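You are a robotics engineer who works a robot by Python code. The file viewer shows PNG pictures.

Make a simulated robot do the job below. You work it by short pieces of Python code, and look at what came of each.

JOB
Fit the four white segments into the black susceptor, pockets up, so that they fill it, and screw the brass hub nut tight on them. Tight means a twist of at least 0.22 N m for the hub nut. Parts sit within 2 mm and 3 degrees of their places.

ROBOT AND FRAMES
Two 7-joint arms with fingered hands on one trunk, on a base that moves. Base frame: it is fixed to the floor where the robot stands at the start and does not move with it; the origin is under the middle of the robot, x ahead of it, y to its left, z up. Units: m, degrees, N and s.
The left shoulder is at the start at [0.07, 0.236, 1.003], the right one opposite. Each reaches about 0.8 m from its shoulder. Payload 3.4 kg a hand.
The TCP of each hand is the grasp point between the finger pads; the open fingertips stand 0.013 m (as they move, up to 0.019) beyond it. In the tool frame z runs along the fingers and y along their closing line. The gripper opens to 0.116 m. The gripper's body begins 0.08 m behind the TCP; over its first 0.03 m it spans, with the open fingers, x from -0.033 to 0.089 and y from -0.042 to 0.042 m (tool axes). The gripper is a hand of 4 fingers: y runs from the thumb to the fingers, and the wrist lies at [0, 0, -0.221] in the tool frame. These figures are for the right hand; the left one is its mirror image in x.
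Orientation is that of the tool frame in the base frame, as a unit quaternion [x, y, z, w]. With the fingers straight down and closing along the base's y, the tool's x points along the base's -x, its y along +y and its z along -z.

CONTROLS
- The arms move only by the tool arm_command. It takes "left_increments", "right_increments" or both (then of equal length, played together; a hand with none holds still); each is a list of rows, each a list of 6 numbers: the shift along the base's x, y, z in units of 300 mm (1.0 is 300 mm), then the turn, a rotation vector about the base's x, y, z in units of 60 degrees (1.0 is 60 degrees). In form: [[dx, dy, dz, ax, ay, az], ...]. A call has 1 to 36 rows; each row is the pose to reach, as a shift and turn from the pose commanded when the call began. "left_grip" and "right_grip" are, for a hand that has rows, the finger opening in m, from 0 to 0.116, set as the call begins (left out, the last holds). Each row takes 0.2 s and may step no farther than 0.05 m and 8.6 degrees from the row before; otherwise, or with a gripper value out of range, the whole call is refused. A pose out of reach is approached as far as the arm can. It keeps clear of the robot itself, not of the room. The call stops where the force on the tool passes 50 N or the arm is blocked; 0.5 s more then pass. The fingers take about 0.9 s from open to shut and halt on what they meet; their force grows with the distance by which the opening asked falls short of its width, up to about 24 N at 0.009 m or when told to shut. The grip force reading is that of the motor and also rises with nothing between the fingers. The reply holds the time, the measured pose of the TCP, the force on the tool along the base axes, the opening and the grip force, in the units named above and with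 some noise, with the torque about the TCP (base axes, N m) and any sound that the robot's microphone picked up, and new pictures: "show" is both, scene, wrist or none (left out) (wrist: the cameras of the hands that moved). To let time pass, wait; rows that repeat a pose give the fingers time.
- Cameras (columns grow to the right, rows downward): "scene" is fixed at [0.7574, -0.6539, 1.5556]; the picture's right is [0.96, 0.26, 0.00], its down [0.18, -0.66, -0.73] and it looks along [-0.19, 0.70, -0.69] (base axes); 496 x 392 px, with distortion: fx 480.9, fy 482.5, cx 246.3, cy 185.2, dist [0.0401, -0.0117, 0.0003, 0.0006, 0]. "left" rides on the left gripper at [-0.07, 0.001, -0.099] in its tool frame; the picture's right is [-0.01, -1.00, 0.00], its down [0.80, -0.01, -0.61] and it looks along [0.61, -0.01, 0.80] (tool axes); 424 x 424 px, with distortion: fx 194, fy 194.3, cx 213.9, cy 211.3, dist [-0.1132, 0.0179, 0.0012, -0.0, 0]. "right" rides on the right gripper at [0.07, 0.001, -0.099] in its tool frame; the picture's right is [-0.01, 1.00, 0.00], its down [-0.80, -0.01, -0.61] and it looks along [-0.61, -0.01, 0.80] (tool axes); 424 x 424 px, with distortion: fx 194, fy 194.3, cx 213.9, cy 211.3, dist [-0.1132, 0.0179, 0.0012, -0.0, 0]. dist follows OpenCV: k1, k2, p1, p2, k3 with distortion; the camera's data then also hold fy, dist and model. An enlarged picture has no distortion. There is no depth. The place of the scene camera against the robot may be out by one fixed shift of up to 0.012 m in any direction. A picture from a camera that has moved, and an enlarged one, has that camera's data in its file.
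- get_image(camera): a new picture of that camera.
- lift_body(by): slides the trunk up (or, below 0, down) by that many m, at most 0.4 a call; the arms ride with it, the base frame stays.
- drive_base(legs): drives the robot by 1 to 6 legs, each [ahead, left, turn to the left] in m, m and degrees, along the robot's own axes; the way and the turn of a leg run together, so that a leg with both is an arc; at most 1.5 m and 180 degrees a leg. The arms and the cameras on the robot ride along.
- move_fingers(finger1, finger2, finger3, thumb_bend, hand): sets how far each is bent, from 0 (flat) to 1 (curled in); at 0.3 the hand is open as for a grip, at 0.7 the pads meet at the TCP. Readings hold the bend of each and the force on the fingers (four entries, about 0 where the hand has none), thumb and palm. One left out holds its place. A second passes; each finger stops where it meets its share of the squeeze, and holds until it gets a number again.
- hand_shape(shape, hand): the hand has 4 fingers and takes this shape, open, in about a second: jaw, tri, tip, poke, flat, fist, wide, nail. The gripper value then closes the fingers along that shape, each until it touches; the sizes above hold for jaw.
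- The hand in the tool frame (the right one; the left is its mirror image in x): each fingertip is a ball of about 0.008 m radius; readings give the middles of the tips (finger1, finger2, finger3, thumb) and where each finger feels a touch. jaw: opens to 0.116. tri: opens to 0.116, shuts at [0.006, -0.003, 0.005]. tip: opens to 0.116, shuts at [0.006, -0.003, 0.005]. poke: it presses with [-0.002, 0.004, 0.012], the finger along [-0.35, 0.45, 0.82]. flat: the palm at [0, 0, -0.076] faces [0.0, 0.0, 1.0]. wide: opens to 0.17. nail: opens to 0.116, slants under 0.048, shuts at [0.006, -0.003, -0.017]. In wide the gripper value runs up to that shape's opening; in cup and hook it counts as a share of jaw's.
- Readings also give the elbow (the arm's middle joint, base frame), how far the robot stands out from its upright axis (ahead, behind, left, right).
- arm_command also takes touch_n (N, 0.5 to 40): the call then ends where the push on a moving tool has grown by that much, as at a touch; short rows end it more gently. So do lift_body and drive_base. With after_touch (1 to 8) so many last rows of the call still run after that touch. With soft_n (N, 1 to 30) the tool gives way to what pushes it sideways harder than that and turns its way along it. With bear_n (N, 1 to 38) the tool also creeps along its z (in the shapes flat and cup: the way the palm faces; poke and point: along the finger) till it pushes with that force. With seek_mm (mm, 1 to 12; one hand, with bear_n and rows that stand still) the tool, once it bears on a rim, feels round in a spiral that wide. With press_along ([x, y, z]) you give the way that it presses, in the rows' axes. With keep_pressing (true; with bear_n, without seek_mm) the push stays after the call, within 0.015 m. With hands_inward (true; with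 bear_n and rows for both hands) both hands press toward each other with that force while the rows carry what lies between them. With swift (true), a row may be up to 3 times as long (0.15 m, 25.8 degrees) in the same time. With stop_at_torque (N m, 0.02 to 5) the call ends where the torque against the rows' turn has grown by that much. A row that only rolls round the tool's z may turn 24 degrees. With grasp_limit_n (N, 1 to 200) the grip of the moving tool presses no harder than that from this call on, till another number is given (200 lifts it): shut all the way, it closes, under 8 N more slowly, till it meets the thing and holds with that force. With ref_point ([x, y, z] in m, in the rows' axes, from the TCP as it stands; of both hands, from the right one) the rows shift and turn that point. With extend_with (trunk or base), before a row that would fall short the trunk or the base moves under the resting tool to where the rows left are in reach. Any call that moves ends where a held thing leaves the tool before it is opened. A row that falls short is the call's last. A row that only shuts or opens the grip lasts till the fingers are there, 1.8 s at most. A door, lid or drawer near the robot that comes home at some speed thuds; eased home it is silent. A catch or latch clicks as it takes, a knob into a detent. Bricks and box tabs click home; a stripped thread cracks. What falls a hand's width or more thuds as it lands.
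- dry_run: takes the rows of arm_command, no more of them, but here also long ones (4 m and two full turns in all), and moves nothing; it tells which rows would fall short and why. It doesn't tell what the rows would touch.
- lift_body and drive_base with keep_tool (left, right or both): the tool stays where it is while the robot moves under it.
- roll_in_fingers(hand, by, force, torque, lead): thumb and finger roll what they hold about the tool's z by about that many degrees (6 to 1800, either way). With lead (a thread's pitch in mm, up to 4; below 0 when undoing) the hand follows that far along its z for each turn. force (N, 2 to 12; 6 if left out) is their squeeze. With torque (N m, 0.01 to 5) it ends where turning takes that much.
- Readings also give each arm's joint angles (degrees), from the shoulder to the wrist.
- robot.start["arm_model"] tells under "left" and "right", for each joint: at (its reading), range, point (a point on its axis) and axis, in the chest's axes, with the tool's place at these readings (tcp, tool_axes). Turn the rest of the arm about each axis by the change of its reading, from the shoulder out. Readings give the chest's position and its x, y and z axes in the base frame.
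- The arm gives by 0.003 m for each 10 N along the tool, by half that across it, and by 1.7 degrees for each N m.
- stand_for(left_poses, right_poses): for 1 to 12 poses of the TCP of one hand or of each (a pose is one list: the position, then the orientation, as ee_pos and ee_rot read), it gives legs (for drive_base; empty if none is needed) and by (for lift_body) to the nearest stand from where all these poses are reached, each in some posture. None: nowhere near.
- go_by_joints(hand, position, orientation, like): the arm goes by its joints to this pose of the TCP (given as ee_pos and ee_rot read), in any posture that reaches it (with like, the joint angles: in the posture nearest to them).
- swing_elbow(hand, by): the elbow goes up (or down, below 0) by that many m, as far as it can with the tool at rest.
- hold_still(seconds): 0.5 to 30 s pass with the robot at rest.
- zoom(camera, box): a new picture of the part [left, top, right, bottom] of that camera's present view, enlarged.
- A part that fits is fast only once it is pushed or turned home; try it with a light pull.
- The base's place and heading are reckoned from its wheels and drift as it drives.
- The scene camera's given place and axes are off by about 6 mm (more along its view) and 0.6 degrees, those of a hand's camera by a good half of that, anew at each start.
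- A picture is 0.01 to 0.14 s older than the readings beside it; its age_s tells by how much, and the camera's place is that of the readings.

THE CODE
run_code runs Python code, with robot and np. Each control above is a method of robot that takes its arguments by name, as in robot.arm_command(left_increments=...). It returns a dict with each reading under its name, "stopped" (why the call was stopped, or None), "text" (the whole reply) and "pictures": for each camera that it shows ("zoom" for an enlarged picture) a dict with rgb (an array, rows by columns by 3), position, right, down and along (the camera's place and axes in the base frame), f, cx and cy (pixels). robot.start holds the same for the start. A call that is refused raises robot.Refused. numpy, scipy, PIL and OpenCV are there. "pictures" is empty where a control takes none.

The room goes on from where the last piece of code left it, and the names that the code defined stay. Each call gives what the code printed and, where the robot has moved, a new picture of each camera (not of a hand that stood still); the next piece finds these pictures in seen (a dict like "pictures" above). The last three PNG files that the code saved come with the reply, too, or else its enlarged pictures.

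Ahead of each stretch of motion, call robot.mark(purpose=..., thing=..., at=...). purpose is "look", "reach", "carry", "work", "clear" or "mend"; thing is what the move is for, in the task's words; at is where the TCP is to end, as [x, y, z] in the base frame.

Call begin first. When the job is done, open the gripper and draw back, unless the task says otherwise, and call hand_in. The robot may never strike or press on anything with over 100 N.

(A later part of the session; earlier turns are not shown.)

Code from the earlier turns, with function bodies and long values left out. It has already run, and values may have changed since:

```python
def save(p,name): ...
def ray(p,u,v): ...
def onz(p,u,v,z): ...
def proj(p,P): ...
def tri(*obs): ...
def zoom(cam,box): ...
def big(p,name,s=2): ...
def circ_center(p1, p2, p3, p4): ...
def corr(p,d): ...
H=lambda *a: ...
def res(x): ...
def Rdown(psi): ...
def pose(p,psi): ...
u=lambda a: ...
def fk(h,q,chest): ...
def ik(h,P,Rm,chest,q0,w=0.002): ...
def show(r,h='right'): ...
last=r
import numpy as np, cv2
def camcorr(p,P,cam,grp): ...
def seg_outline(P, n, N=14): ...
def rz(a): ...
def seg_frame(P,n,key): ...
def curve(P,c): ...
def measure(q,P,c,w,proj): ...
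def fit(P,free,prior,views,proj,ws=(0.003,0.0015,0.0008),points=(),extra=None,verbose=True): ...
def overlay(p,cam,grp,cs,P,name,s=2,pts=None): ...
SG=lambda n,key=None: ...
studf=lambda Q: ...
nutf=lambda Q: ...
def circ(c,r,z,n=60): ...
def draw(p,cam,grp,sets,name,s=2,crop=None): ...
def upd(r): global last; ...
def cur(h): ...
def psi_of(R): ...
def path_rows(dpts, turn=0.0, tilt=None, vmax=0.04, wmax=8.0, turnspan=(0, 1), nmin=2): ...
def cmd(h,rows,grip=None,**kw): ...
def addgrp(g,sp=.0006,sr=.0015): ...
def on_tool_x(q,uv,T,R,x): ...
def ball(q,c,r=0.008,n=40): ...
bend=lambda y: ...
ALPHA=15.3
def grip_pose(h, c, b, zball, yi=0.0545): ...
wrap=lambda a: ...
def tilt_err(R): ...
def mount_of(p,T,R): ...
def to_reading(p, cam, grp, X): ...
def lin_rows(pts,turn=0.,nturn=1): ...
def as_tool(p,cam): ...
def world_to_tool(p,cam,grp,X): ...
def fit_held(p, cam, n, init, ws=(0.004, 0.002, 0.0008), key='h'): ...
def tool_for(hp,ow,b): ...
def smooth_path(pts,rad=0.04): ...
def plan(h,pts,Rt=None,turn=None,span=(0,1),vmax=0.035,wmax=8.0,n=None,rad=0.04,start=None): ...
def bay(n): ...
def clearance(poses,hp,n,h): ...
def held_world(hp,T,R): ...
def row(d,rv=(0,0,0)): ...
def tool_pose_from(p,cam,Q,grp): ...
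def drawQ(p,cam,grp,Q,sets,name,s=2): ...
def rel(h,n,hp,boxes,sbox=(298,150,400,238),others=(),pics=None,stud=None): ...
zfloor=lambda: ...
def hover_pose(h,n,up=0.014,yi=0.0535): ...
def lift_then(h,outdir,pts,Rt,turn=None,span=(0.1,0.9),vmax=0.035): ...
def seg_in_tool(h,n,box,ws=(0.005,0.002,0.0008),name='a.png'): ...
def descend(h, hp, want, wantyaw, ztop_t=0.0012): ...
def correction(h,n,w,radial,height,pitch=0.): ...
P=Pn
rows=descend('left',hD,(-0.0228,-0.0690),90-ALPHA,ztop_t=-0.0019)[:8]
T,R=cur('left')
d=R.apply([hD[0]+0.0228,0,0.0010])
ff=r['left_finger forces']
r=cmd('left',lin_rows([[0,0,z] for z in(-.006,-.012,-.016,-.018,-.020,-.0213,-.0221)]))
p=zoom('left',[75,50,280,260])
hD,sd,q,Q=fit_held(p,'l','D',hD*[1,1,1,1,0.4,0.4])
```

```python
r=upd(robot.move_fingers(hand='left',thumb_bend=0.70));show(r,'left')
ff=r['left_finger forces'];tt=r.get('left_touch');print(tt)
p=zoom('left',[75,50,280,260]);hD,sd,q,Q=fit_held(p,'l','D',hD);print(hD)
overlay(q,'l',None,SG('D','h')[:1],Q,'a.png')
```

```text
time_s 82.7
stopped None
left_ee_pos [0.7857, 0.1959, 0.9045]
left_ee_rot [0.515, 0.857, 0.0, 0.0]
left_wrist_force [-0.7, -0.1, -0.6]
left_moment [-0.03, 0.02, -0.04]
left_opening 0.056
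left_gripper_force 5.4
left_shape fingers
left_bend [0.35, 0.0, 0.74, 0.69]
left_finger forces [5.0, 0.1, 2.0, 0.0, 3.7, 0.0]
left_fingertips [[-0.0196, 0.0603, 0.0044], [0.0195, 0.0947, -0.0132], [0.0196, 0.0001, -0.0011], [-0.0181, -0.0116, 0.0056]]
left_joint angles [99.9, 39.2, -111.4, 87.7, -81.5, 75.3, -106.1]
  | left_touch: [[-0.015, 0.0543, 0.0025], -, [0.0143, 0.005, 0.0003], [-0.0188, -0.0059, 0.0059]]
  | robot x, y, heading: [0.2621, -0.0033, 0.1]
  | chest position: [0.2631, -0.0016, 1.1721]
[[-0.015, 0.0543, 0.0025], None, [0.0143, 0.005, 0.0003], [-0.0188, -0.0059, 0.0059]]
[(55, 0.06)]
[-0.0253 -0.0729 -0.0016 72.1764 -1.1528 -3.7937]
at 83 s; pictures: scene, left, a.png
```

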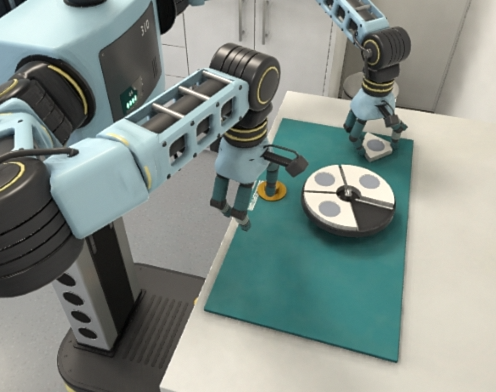

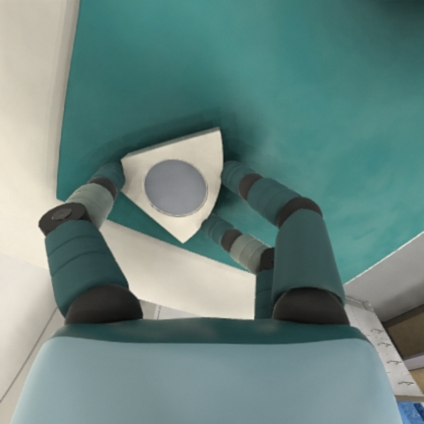

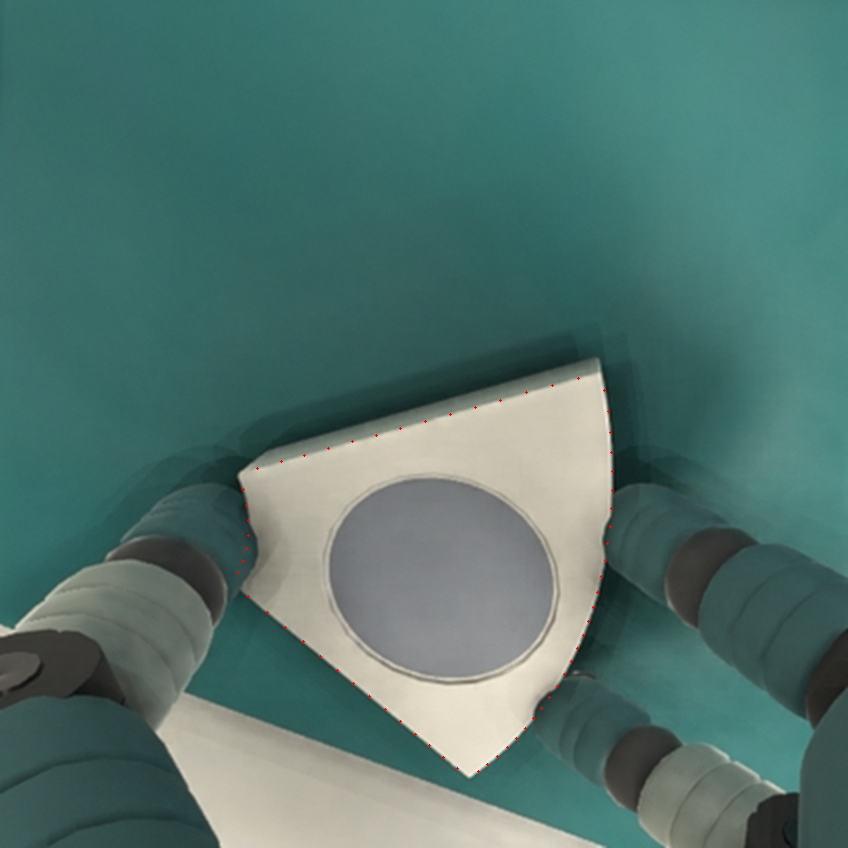

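```python
b=bay('D');T,Rt=tool_for(hD,[*(P['sus'][:2]+0.004*u(b)),zfloor()+0.012+0.017],b);print(b,T,psi_of(Rt),np.degrees(tilt_err(Rt)),'wrist',T+Rt.apply([0,0,-.221]))
p0,_=cur('left')
rowsL,poses=plan('left',[[p0[0],p0[1],0.995],[T[0],T[1],0.995],T],Rt,turn=132,span=(0.12,0.85),vmax=0.025)
print(len(rowsL),clearance(poses,hD,'D','left'))
t=robot.dry_run(left_increments=rowsL)['text'];print(t)
chest=np.array(last['chest position'])
print(ik('left',T,Rt.as_matrix(),chest,np.array(last['left_joint angles'])))
print(robot.stand_for(left_poses=[[*map(float,T),*map(float,Rt.as_quat())]])['text'])
```

```text
321.89680977238254 [ 0.834  -0.0593  0.9602] 159.68227517079293 [-3.1565  2.3944  0.    ] wrist [ 0.8247 -0.0714  1.1806]
23 [(-35, 168), (-17, 168), (5, 169), (20, 171), (35, 170), (45, 165), (49, 156), (50, 144), (50, 133), (50, 122), (50, 112), (50, 95), (50, 79), (51, 63), (51, 49), (51, 30), (51, 16), (51, 14), (51, 13), (50, 9), (39, 14), (22, 18), (16, 18)]
every row is in reach
left fingertips at the last pose, as now bent (base frame): [[0.785, -0.02, 0.956], [0.738, -0.044, 0.97], [0.828, -0.077, 0.958], [0.852, -0.046, 0.955]]
(array([ 91.3812, -22.2826, -92.7771,  18.0044, -90.3874,  89.9974,  19.9545]), np.float64(0.00040807679845843387), np.float64(0.5275736211208291))
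legs: [[0.0, 0.0, -30.0]]
by: 0.0
at 83 s; pictures: scene
```

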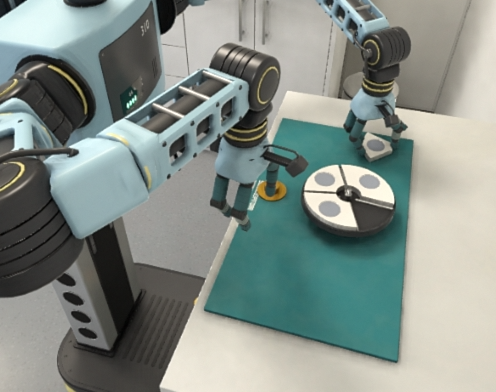

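```python
robot.mark(purpose='carry',thing='white segment (66 degrees)',at=[float(T[0]),float(T[1]),0.944])
r=cmd('left',lin_rows([[0,0,z] for z in(.004,.014,.032,.055,.075,.087,.09)]));show(r,'left')
ff=r['left_finger forces'];assert min(ff[0],ff[2],ff[4])>0.7
r=upd(robot.drive_base(legs=[[0,-0.07,0]]));show(r,'left');print(r['right_ee_pos'])
p=zoom('left',[75,50,280,260]);hD,sd,q,Q=fit_held(p,'l','D',hD,ws=(0.002,0.001));print(hD)
overlay(q,'l',None,SG('D','h')[:1],Q,'a.png')
```

```text
time_s 84.5
stopped None
left_ee_pos [0.7864, 0.1978, 0.9919]
left_ee_rot [0.515, 0.857, 0.0, 0.0]
left_wrist_force [1.0, 0.1, -1.8]
left_moment [0.0, -0.01, 0.0]
left_opening 0.0568
left_gripper_force 5.1
left_shape fingers
left_bend [0.34, 0.0, 0.75, 0.69]
left_finger forces [5.1, 0.0, 2.1, 0.0, 3.2, 0.1]
left_fingertips [[-0.0188, 0.0609, 0.0028], [0.0195, 0.0947, -0.0132], [0.0196, 0.0001, -0.0011], [-0.0181, -0.0116, 0.0056]]
left_joint angles [107.5, 40.3, -106.9, 88.0, -76.6, 85.1, -106.8]
  | left_touch: [[-0.0157, 0.055, 0.0012], -, [0.0145, 0.0064, 0.0004], [-0.019, -0.0048, 0.0057]]
  | left joints allow a turn about the tool's z of: [60.0, -290.0]
  | robot x, y, heading: [0.2621, -0.0033, 0.1]
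  | chest position: [0.2657, -0.0013, 1.175]
time_s 86.3
stopped None
left_ee_pos [0.7867, 0.127, 0.9932]
left_ee_rot [0.515, 0.857, 0.0, 0.0]
left_wrist_force [0.5, -0.5, 0.1]
left_moment [0.02, 0.0, -0.01]
left_opening 0.0568
left_gripper_force 5.1
left_shape fingers
left_bend [0.34, 0.0, 0.75, 0.69]
left_finger forces [5.1, 0.0, 2.0, 0.0, 3.2, 0.1]
left_fingertips [[-0.0188, 0.0609, 0.0028], [0.0195, 0.0947, -0.0132], [0.0196, 0.0001, -0.0011], [-0.0181, -0.0116, 0.0056]]
left_joint angles [107.5, 40.3, -106.9, 88.0, -76.6, 85.2, -106.8]
  | left_touch: [[-0.0158, 0.0552, 0.0016], -, [0.0144, 0.0059, -0.0003], [-0.0196, -0.005, 0.0059]]
  | robot x, y, heading: [0.2608, -0.0732, 0.2]
  | chest position: [0.2655, -0.0719, 1.1731]
[0.6198, -0.2402, 1.0296]
[(43, 0.1)]
[-0.025  -0.0736 -0.0015 72.4125 -1.9737 -5.3853]
at 86 s; pictures: scene, right, left, a.png
```

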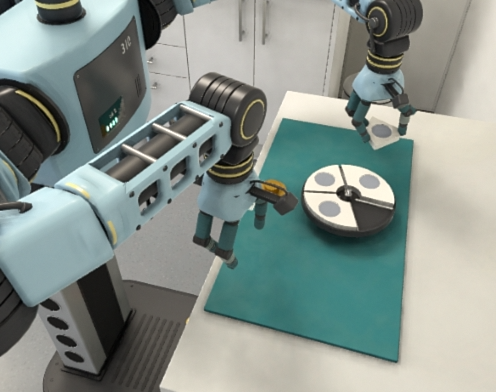

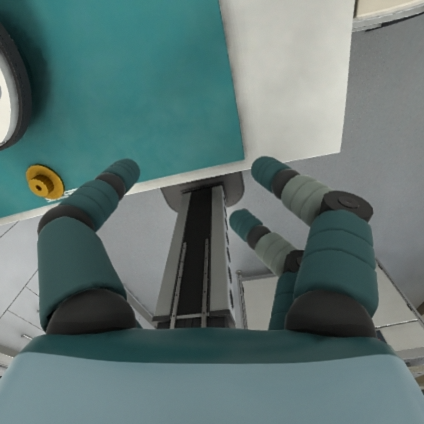

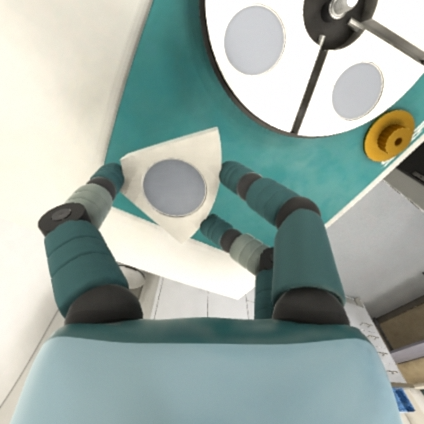

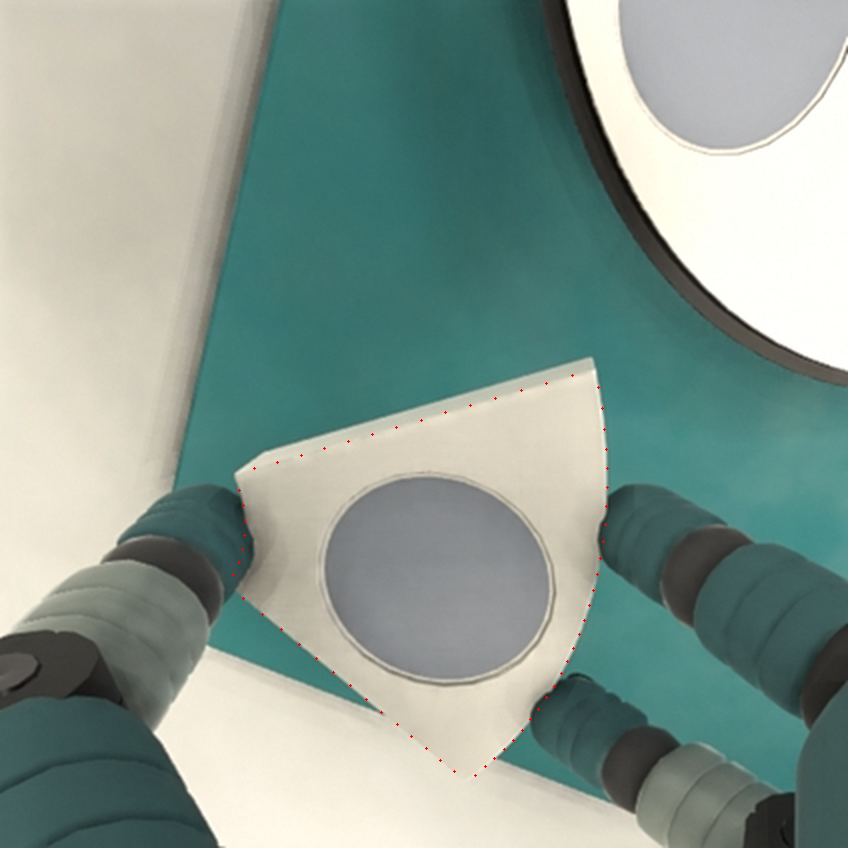

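```python
b=bay('D');T,Rt=tool_for(hD,[*(P['sus'][:2]+0.005*u(b)),zfloor()+0.012+0.018],b);print(T,psi_of(Rt),np.degrees(tilt_err(Rt)))
rowsL,poses=plan('left',[[T[0],T[1],0.995],T],Rt,turn=132,span=(0,0.82),vmax=0.025,rad=0.03)
print(len(rowsL),clearance(poses,hD,'D','left'))
t=robot.dry_run(left_increments=rowsL)['text'];print(t)
assert t.startswith('every')
r=cmd('left',rowsL);show(r,'left')
p=zoom('left',[75,50,280,260]);hD,sd,q,Q=fit_held(p,'l','D',hD,ws=(0.002,0.001));print(hD)
w,Q,ps,ps_=rel('left','D',hD,[[0,0,260,260],[80,40,260,270]],others=['A','B','C'])
```

```text
[ 0.8353 -0.0602  0.9615] 159.391622982445 [-4.3448  3.7296  0.    ]
20 [(46, 101), (46, 97), (46, 94), (47, 89), (47, 82), (47, 77), (48, 73), (48, 66), (48, 54), (49, 43), (49, 35), (49, 24), (50, 12), (50, 11), (51, 15), (51, 14), (51, 11), (42, 15), (24, 19), (18, 19)]
every row is in reach
left fingertips at the last pose, as now bent (base frame): [[0.785, -0.023, 0.958], [0.738, -0.047, 0.97], [0.828, -0.079, 0.959], [0.852, -0.048, 0.957]]
time_s 90.9
stopped None
left_ee_pos [0.835, -0.0624, 0.9606]
left_ee_rot [-0.569, 0.821, 0.014, 0.05]
left_wrist_force [1.3, -0.2, -0.3]
left_moment [0.01, -0.02, 0.04]
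left_opening 0.0566
left_gripper_force 5.2
left_shape fingers
left_bend [0.34, 0.0, 0.75, 0.69]
left_finger forces [4.9, 0.0, 2.2, 0.0, 3.2, 0.1]
left_fingertips [[-0.0188, 0.0609, 0.0028], [0.0195, 0.0947, -0.0132], [0.0196, 0.0001, -0.0011], [-0.0181, -0.0112, 0.0064]]
left_joint angles [102.2, -1.6, -112.5, 52.0, -72.1, 81.1, 29.5]
  | left_touch: [[-0.0162, 0.0546, 0.0018], -, [0.0147, 0.005, 0.0002], [-0.0191, -0.0052, 0.006]]
  | left joints allow a turn about the tool's z of: [200.0, -150.0]
  | robot x, y, heading: [0.2608, -0.0732, 0.2]
  | chest position: [0.2644, -0.0731, 1.1762]
[(51, 0.13)]
[-0.0251 -0.0738 -0.0014 72.3725 -2.3337 -5.6514]
[(158, 0.14), (108, 0.14), (191, 0.14)]
radial 6.38 tangential -1.71 bottom over floor 18.15 mm; yaw 0.12 tilt [-0.208  -0.6245] g [-0.0005  0.002   0.0008 -0.0047  0.0005 -0.001 ] sd [0.0001 0.0001 0.0003 0.1161 0.1808 0.2725]
bottom heights: outer ends 18.8 19.1, outer middle 19.0, notch 18.4
at 91 s; pictures: scene, left, a.png, b.png
```

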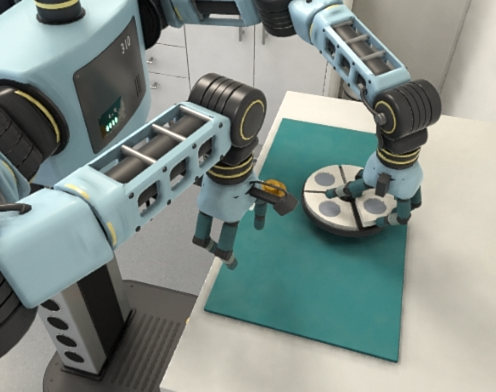

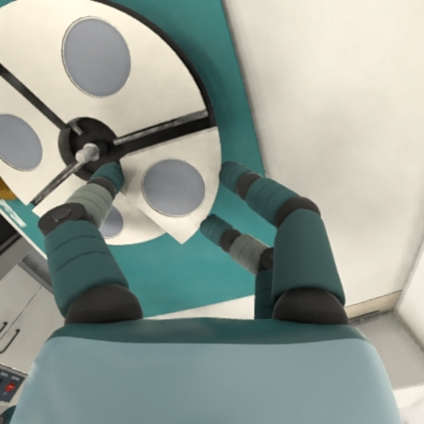

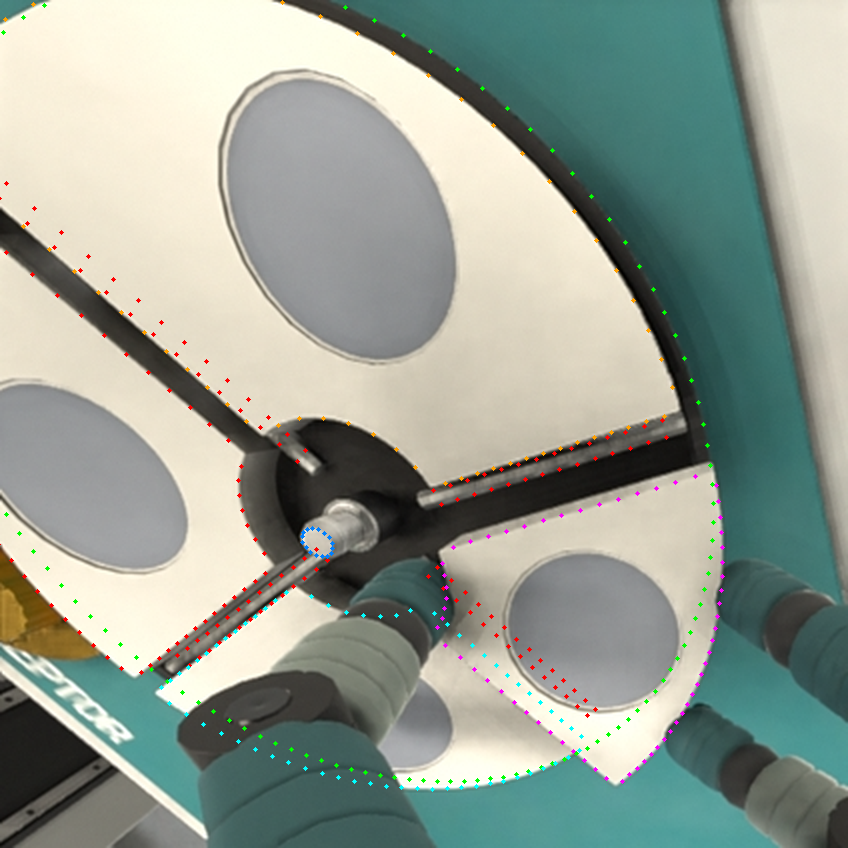

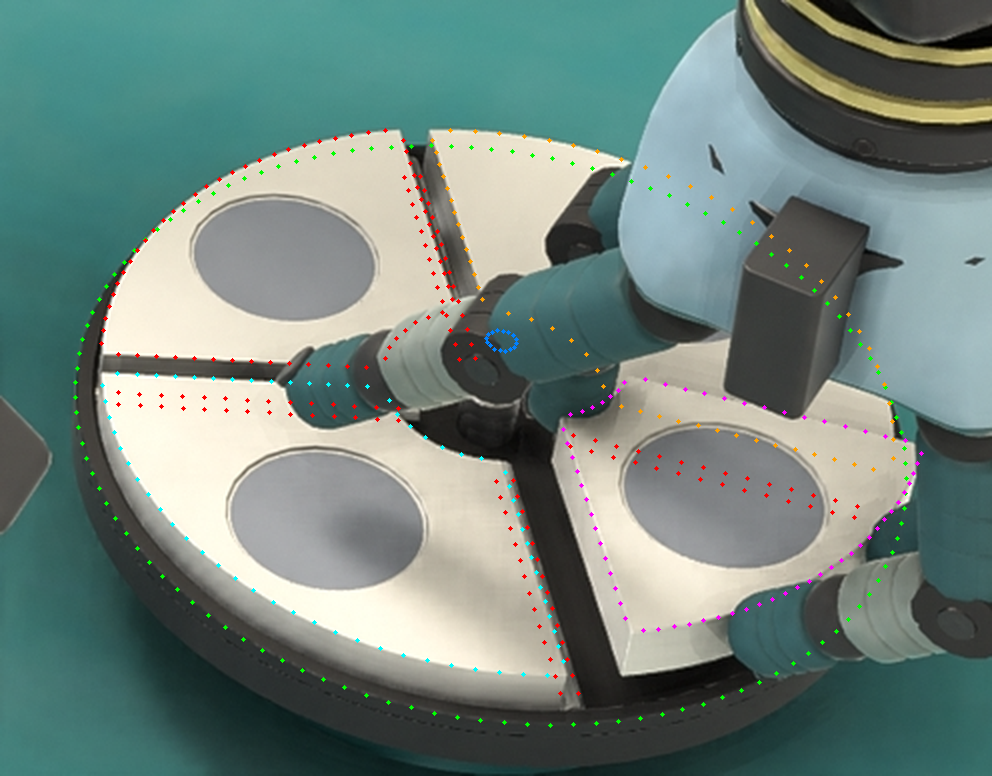

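```python
d,rv=correction('left','D',w,0.0009,0.0060,0.2);print(d,np.degrees(rv))
r=cmd('left',[row([d[0]*f,d[1]*f,d[2]*g],rv*f) for f,g in((0.4,0.12),(0.8,0.35),(1,0.6),(1,0.85),(1,1))],touch_n=3);show(r,'left')
p=zoom('left',[75,50,280,260]);hD,sd,q,Q=fit_held(p,'l','D',hD,ws=(0.0015,0.001));print(hD)
w,Q,ps,ps_=rel('left','D',hD,[[0,0,260,260],[80,40,260,270]],others=['A','B','C'])
```

```text
[-0.0034  0.0046 -0.0133] [ 0.3319  0.7818 -0.1221]
time_s 92.8
stopped None
left_ee_pos [0.8316, -0.0586, 0.9468]
left_ee_rot [-0.569, 0.821, 0.022, 0.044]
left_wrist_force [-0.2, -0.1, -0.1]
left_moment [0.0, -0.04, 0.02]
left_opening 0.0566
left_gripper_force 5.2
left_shape fingers
left_bend [0.34, 0.0, 0.75, 0.69]
left_finger forces [5.1, 0.0, 2.2, 0.0, 3.2, 0.0]
left_fingertips [[-0.0188, 0.0609, 0.0028], [0.0195, 0.0947, -0.0132], [0.0196, 0.0001, -0.0011], [-0.0181, -0.0112, 0.0064]]
left_joint angles [101.4, -1.4, -114.4, 52.7, -71.0, 79.9, 29.3]
  | left_touch: [[-0.0155, 0.0547, 0.0015], -, [0.0155, 0.0057, 0.0001], [-0.0187, -0.0047, 0.0065]]
  | left joints allow a turn about the tool's z of: [200.0, -150.0]
  | robot x, y, heading: [0.2609, -0.0732, 0.2]
  | chest position: [0.2647, -0.0733, 1.1774]
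[(56, 0.1)]
[-0.0252 -0.0737 -0.0011 72.3121 -2.624  -5.7544]
[(172, 0.14), (126, 0.15), (191, 0.15)]
radial 1.04 tangential -0.27 bottom over floor 6.22 mm; yaw 0.07 tilt [0.0322 0.5354] g [ 0.0008  0.0018  0.0002 -0.0014  0.003   0.0016] sd [0.0001 0.0001 0.0002 0.1143 0.1784 0.2487]
bottom heights: outer ends 5.9 5.5, outer middle 5.6, notch 6.1
at 93 s; pictures: scene, left, a.png, b.png
```

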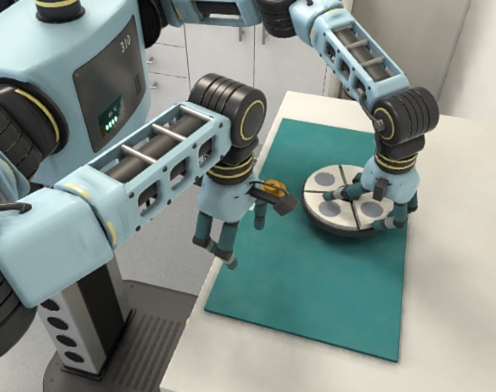

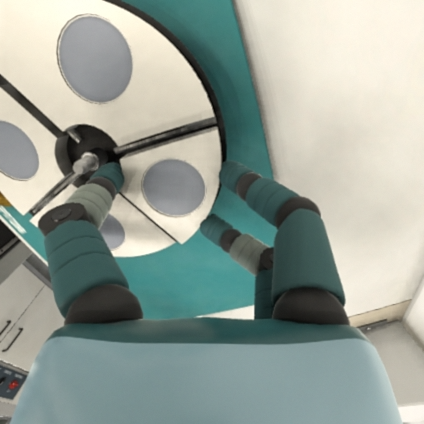

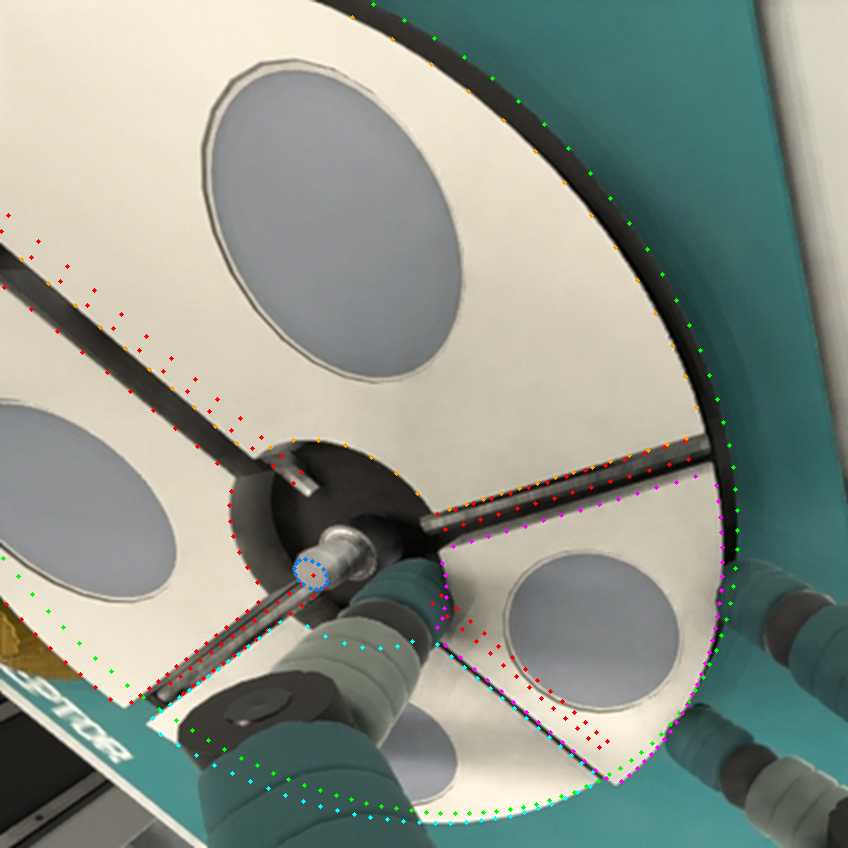

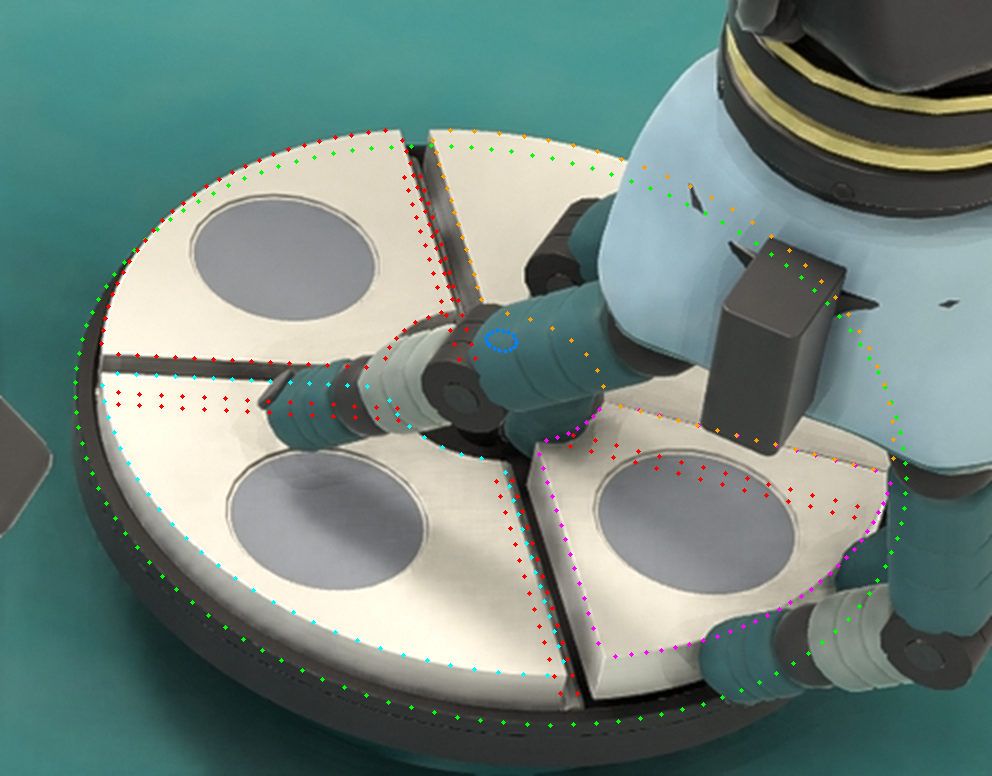

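```python
d,rv=correction('left','D',w,0.0005,-0.0010,0.2);print(d,np.degrees(rv))
N=8
r=cmd('left',[row([d[0],d[1],d[2]*(i+1)/N],rv) for i in range(N)],touch_n=2.5);show(r,'left')
p=zoom('left',[75,50,280,260]);hD2,sd,q,Q=fit_held(p,'l','D',hD,ws=(0.0015,0.001));print(hD2)
w,Q,ps,ps_=rel('left','D',hD2,[[0,0,260,260],[80,40,260,270]],others=['A','B','C'])
```

```text
[-0.0003  0.0005 -0.0069] [ 0.0908 -0.3779 -0.0663]
time_s 94.9
stopped stopped in row 8 (left hand): the force on the tool changed by as much as was asked; the commanded pose now lies on the row's line, as far along as the tool got
left_ee_pos [0.8305, -0.0576, 0.9436]
left_ee_rot [-0.569, 0.82, 0.021, 0.048]
left_wrist_force [-0.2, -0.6, 0.4]
left_moment [0.01, 0.01, 0.03]
left_opening 0.0559
left_gripper_force 5.0
left_shape fingers
left_bend [0.34, 0.0, 0.74, 0.69]
left_finger forces [4.1, 0.1, 0.6, 0.0, 5.2, 0.0]
left_fingertips [[-0.0188, 0.0609, 0.0028], [0.0195, 0.0947, -0.0132], [0.0192, -0.0015, 0.0015], [-0.0181, -0.0112, 0.0064]]
left_joint angles [101.6, -0.6, -114.7, 54.4, -71.6, 79.2, 30.3]
  | left_touch: [[-0.0166, 0.0545, 0.002], -, [0.0158, 0.0013, 0.007], [-0.0191, -0.0045, 0.0064]]
  | left joints allow a turn about the tool's z of: [200.0, -150.0]
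  | robot x, y, heading: [0.2609, -0.0732, 0.2]
  | chest position: [0.2647, -0.0737, 1.1774]
  | stopped in row 8 (left hand): the force on the tool changed by as much as was asked; the commanded pose now lies on the row's line, as far along as the tool got
[(55, 0.09)]
[-0.0249 -0.0736 -0.0007 72.4819 -2.2297 -4.3198]
[(182, 0.15), (138, 0.15), (196, 0.15)]
radial -1.22 tangential 0.13 bottom over floor 3.37 mm; yaw 0.19 tilt [ 1.6339 -0.3072] g [ 0.0014  0.0022  0.0011 -0.0034  0.0025  0.0007] sd [0.0001 0.0001 0.0002 0.1068 0.173  0.2355]
bottom heights: outer ends 1.4 3.5, outer middle 2.3, notch 3.1
at 95 s; pictures: scene, left, a.png, b.png
```

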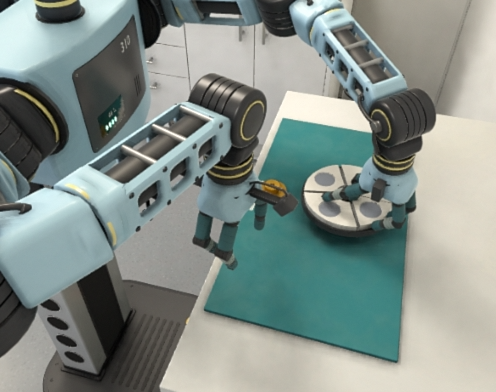

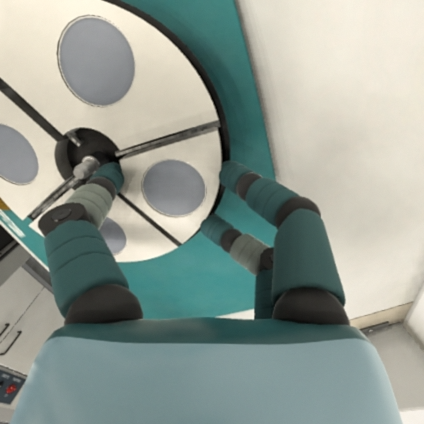

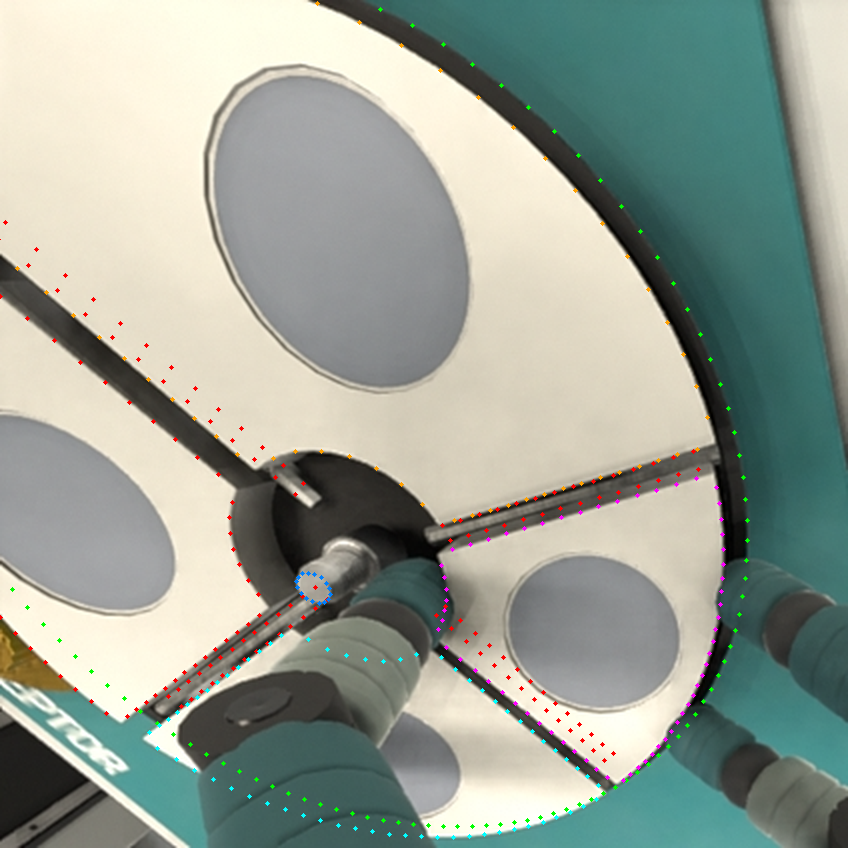

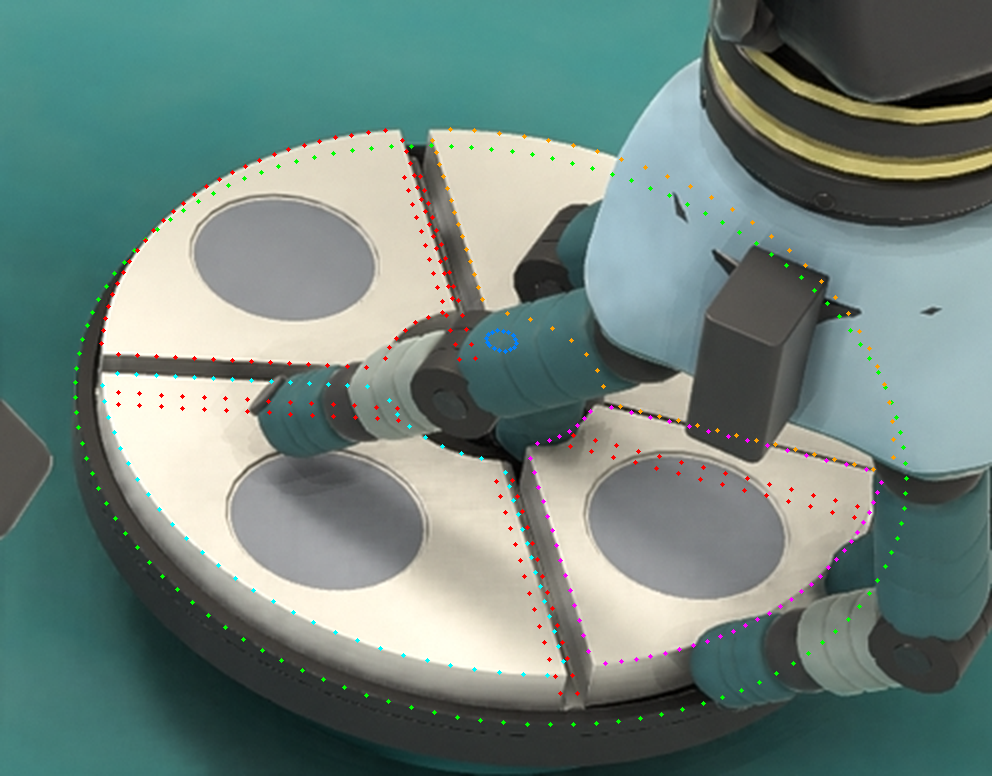

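```python
b=bay('D');dxy=0.0015*u(b)-0.0002*u(b+90)
r=cmd('left',[row([*(dxy*f),z]) for f,z in((0.6,0.0002),(1,0),(1,-0.0007),(1,-0.0014),(1,-0.0021),(1,-0.0028))],touch_n=3);show(r,'left')
p=zoom('left',[75,50,280,260]);hD2,sd,q,Q=fit_held(p,'l','D',hD2,ws=(0.0015,0.001));print(hD2)
w,Q,ps,ps_=rel('left','D',hD2,[[0,0,260,260],[80,40,260,270]],others=['A','B','C'])
```

```text
time_s 96.8
stopped stopped in row 6 (left hand): the force on the tool changed by as much as was asked; the commanded pose now lies on the row's line, as far along as the tool got
left_ee_pos [0.8333, -0.0581, 0.9427]
left_ee_rot [-0.568, 0.822, 0.021, 0.049]
left_wrist_force [1.5, 1.5, 0.5]
left_moment [0.03, 0.08, -0.12]
left_opening 0.0554
left_gripper_force 7.2
left_shape fingers
left_bend [0.33, 0.0, 0.73, 0.71]
left_finger forces [6.3, 0.0, 0.0, 0.0, 7.7, 0.1]
left_fingertips [[-0.02, 0.062, 0.0031], [0.0195, 0.0947, -0.0132], [0.0188, -0.0035, -0.0002], [-0.0187, -0.0083, 0.0042]]
left_joint angles [101.2, -1.3, -114.6, 53.1, -71.6, 79.4, 29.6]
  | left_touch: [[-0.0164, 0.0564, 0.0001], -, -, [-0.0192, -0.0026, 0.0053]]
  | left joints allow a turn about the tool's z of: [200.0, -150.0]
  | robot x, y, heading: [0.2609, -0.0731, 0.2]
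  | chest position: [0.2651, -0.073, 1.1774]
  | stopped in row 6 (left hand): the force on the tool changed by as much as was asked; the commanded pose now lies on the row's line, as far along as the tool got
[(0, None)]
Traceback (most recent call last):
  File "code61", line 4, in <module>
    p=zoom('left',[75,50,280,260]);hD2,sd,q,Q=fit_held(p,'l','D',hD2,ws=(0.0015,0.001));print(hD2)
                                              ~~~~~~~~^^^^^^^^^^^^^^^^^^^^^^^^^^^^^^^^^
  File "code23", line 12, in fit_held
    return Q[key],SD[key],q,Q
                  ~~^^^^^
TypeError: 'NoneType' object is not subscriptable
at 97 s; pictures: scene, 219_zoom.png
```

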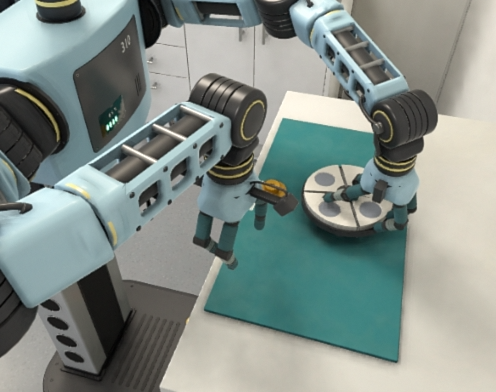

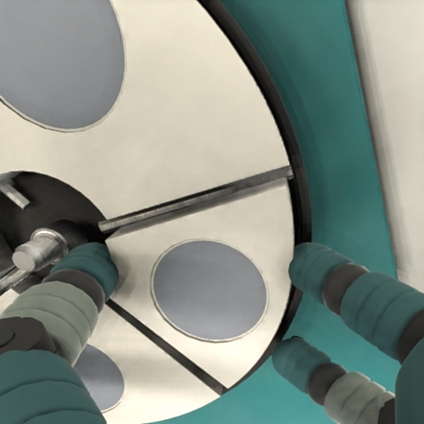

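```python
hD3,sd,q,Q=fit_held(p,'l','D',hD2+[0,-0.0025,0,0,0,0],ws=(0.002,0.001));print(hD3)
w,Q,ps,ps_=rel('left','D',hD3,[[0,0,260,260],[80,40,260,270]],others=['A','B','C'])
big(zoom('scene',[335,180,400,240]),'c.png')
```

```text
[(52, 0.07)]
[-0.0244 -0.0767 -0.0003 73.2055 -1.1792 -2.5059]
[(166, 0.1), (121, 0.15), (200, 0.12)]
radial -1.45 tangential -0.61 bottom over floor 2.79 mm; yaw 0.76 tilt [ 2.909  -2.0783] g [ 0.002   0.0029  0.0008 -0.0019  0.0026  0.0004] sd [0.0001 0.0001 0.0002 0.1177 0.1686 0.2424]
bottom heights: outer ends 0.2 5.1, outer middle 2.8, notch 2.8
at 97 s; pictures: a.png, b.png, c.png
```

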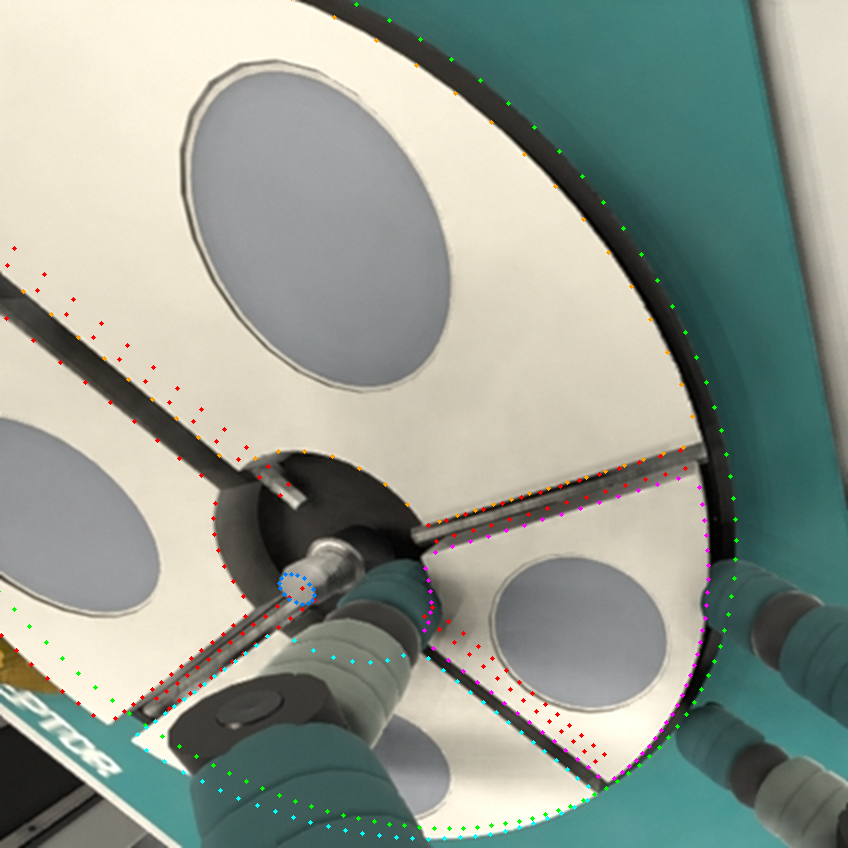

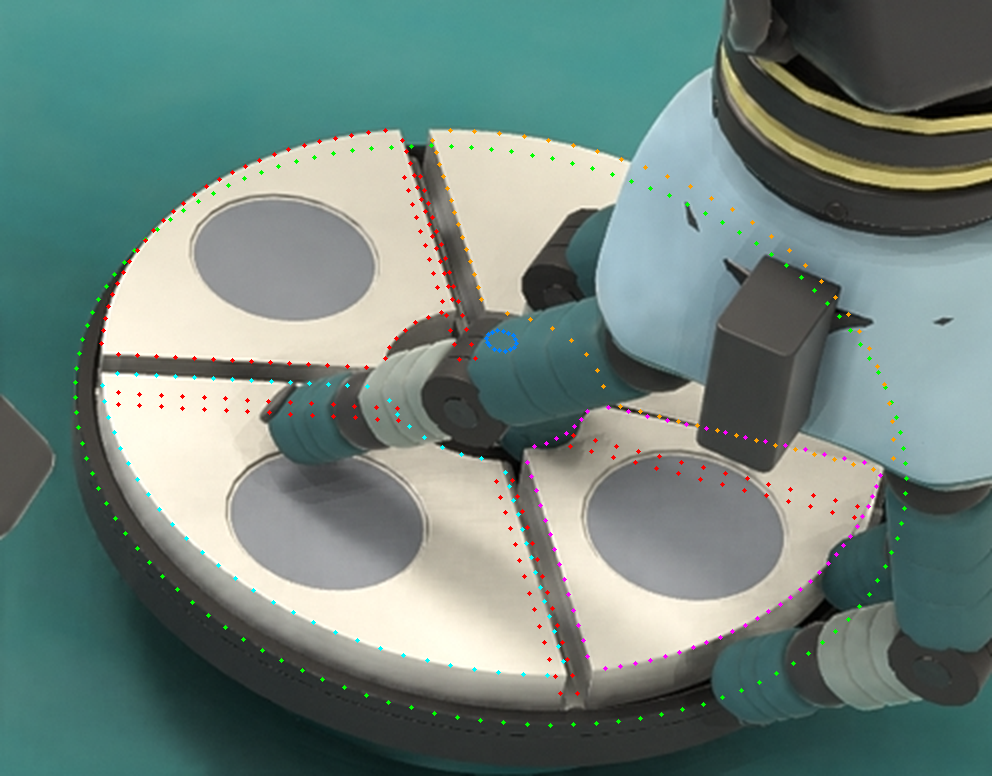

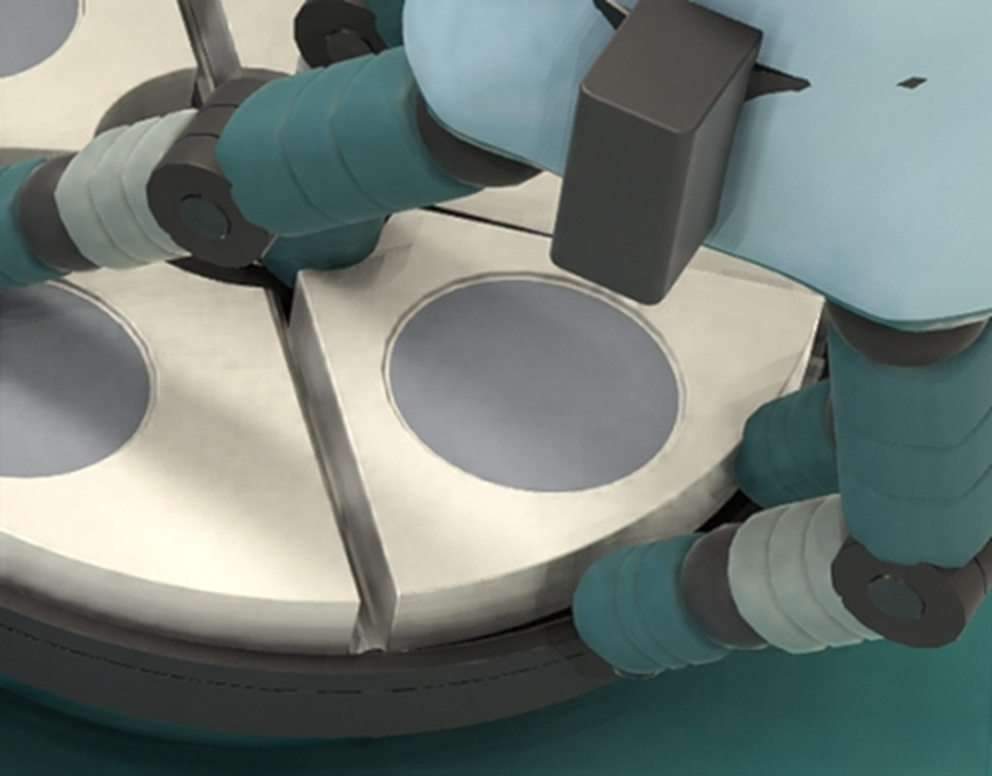

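```python
robot.mark(purpose='clear',thing='white segment (66 degrees)',at=[0.833,-0.058,0.99])
r=upd(robot.move_fingers(hand='left',thumb_bend=0.62,finger3=0.67));show(r,'left')
p=zoom('left',[75,50,280,260])
hD3,sd,q,Q=fit_held(p,'l','D',hD3+[0,0.001,-0.002,0,-1,-3],ws=(0.004,0.002,0.001));print(hD3)
w,Q,ps,ps_=rel('left','D',hD3,[[0,0,260,260],[80,40,260,270]],others=['A','B','C'])
big(zoom('scene',[335,180,400,240]),'c.png')
```

```text
time_s 97.8
stopped None
left_ee_pos [0.8316, -0.0587, 0.9432]
left_ee_rot [-0.568, 0.821, 0.02, 0.048]
left_wrist_force [0.5, 0.7, 1.0]
left_moment [0.04, 0.03, -0.01]
left_opening 0.0678
left_gripper_force 1.1
left_shape fingers
left_bend [0.32, 0.0, 0.67, 0.61]
left_finger forces [0.8, 0.1, 0.1, 0.0, 0.0, 0.0]
left_fingertips [[-0.019, 0.0635, 0.0031], [0.0195, 0.0947, -0.0132], [0.0193, -0.0112, 0.0056], [-0.0194, -0.0203, 0.0041]]
left_joint angles [101.2, -1.3, -114.6, 53.1, -71.6, 79.3, 29.8]
  | left_touch: [[-0.0187, 0.0634, 0.004], -, -, -]
  | robot x, y, heading: [0.2608, -0.0732, 0.2]
  | chest position: [0.2646, -0.0734, 1.1775]
[(58, 0.09)]
[-0.0245 -0.0749 -0.0033 73.2759 -1.9524 -5.7254]
[(180, 0.1), (134, 0.12), (206, 0.14)]
radial 0.09 tangential -0.86 bottom over floor 0.15 mm; yaw 0.93 tilt [0.1315 0.0299] g [ 0.0015  0.002  -0.     -0.0045  0.0029 -0.0004] sd [0.0001 0.0001 0.0002 0.1044 0.1604 0.2217]
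bottom heights: outer ends -0.0 0.1, outer middle 0.0, notch 0.1
at 98 s; pictures: scene, left, a.png, b.png, c.png
```

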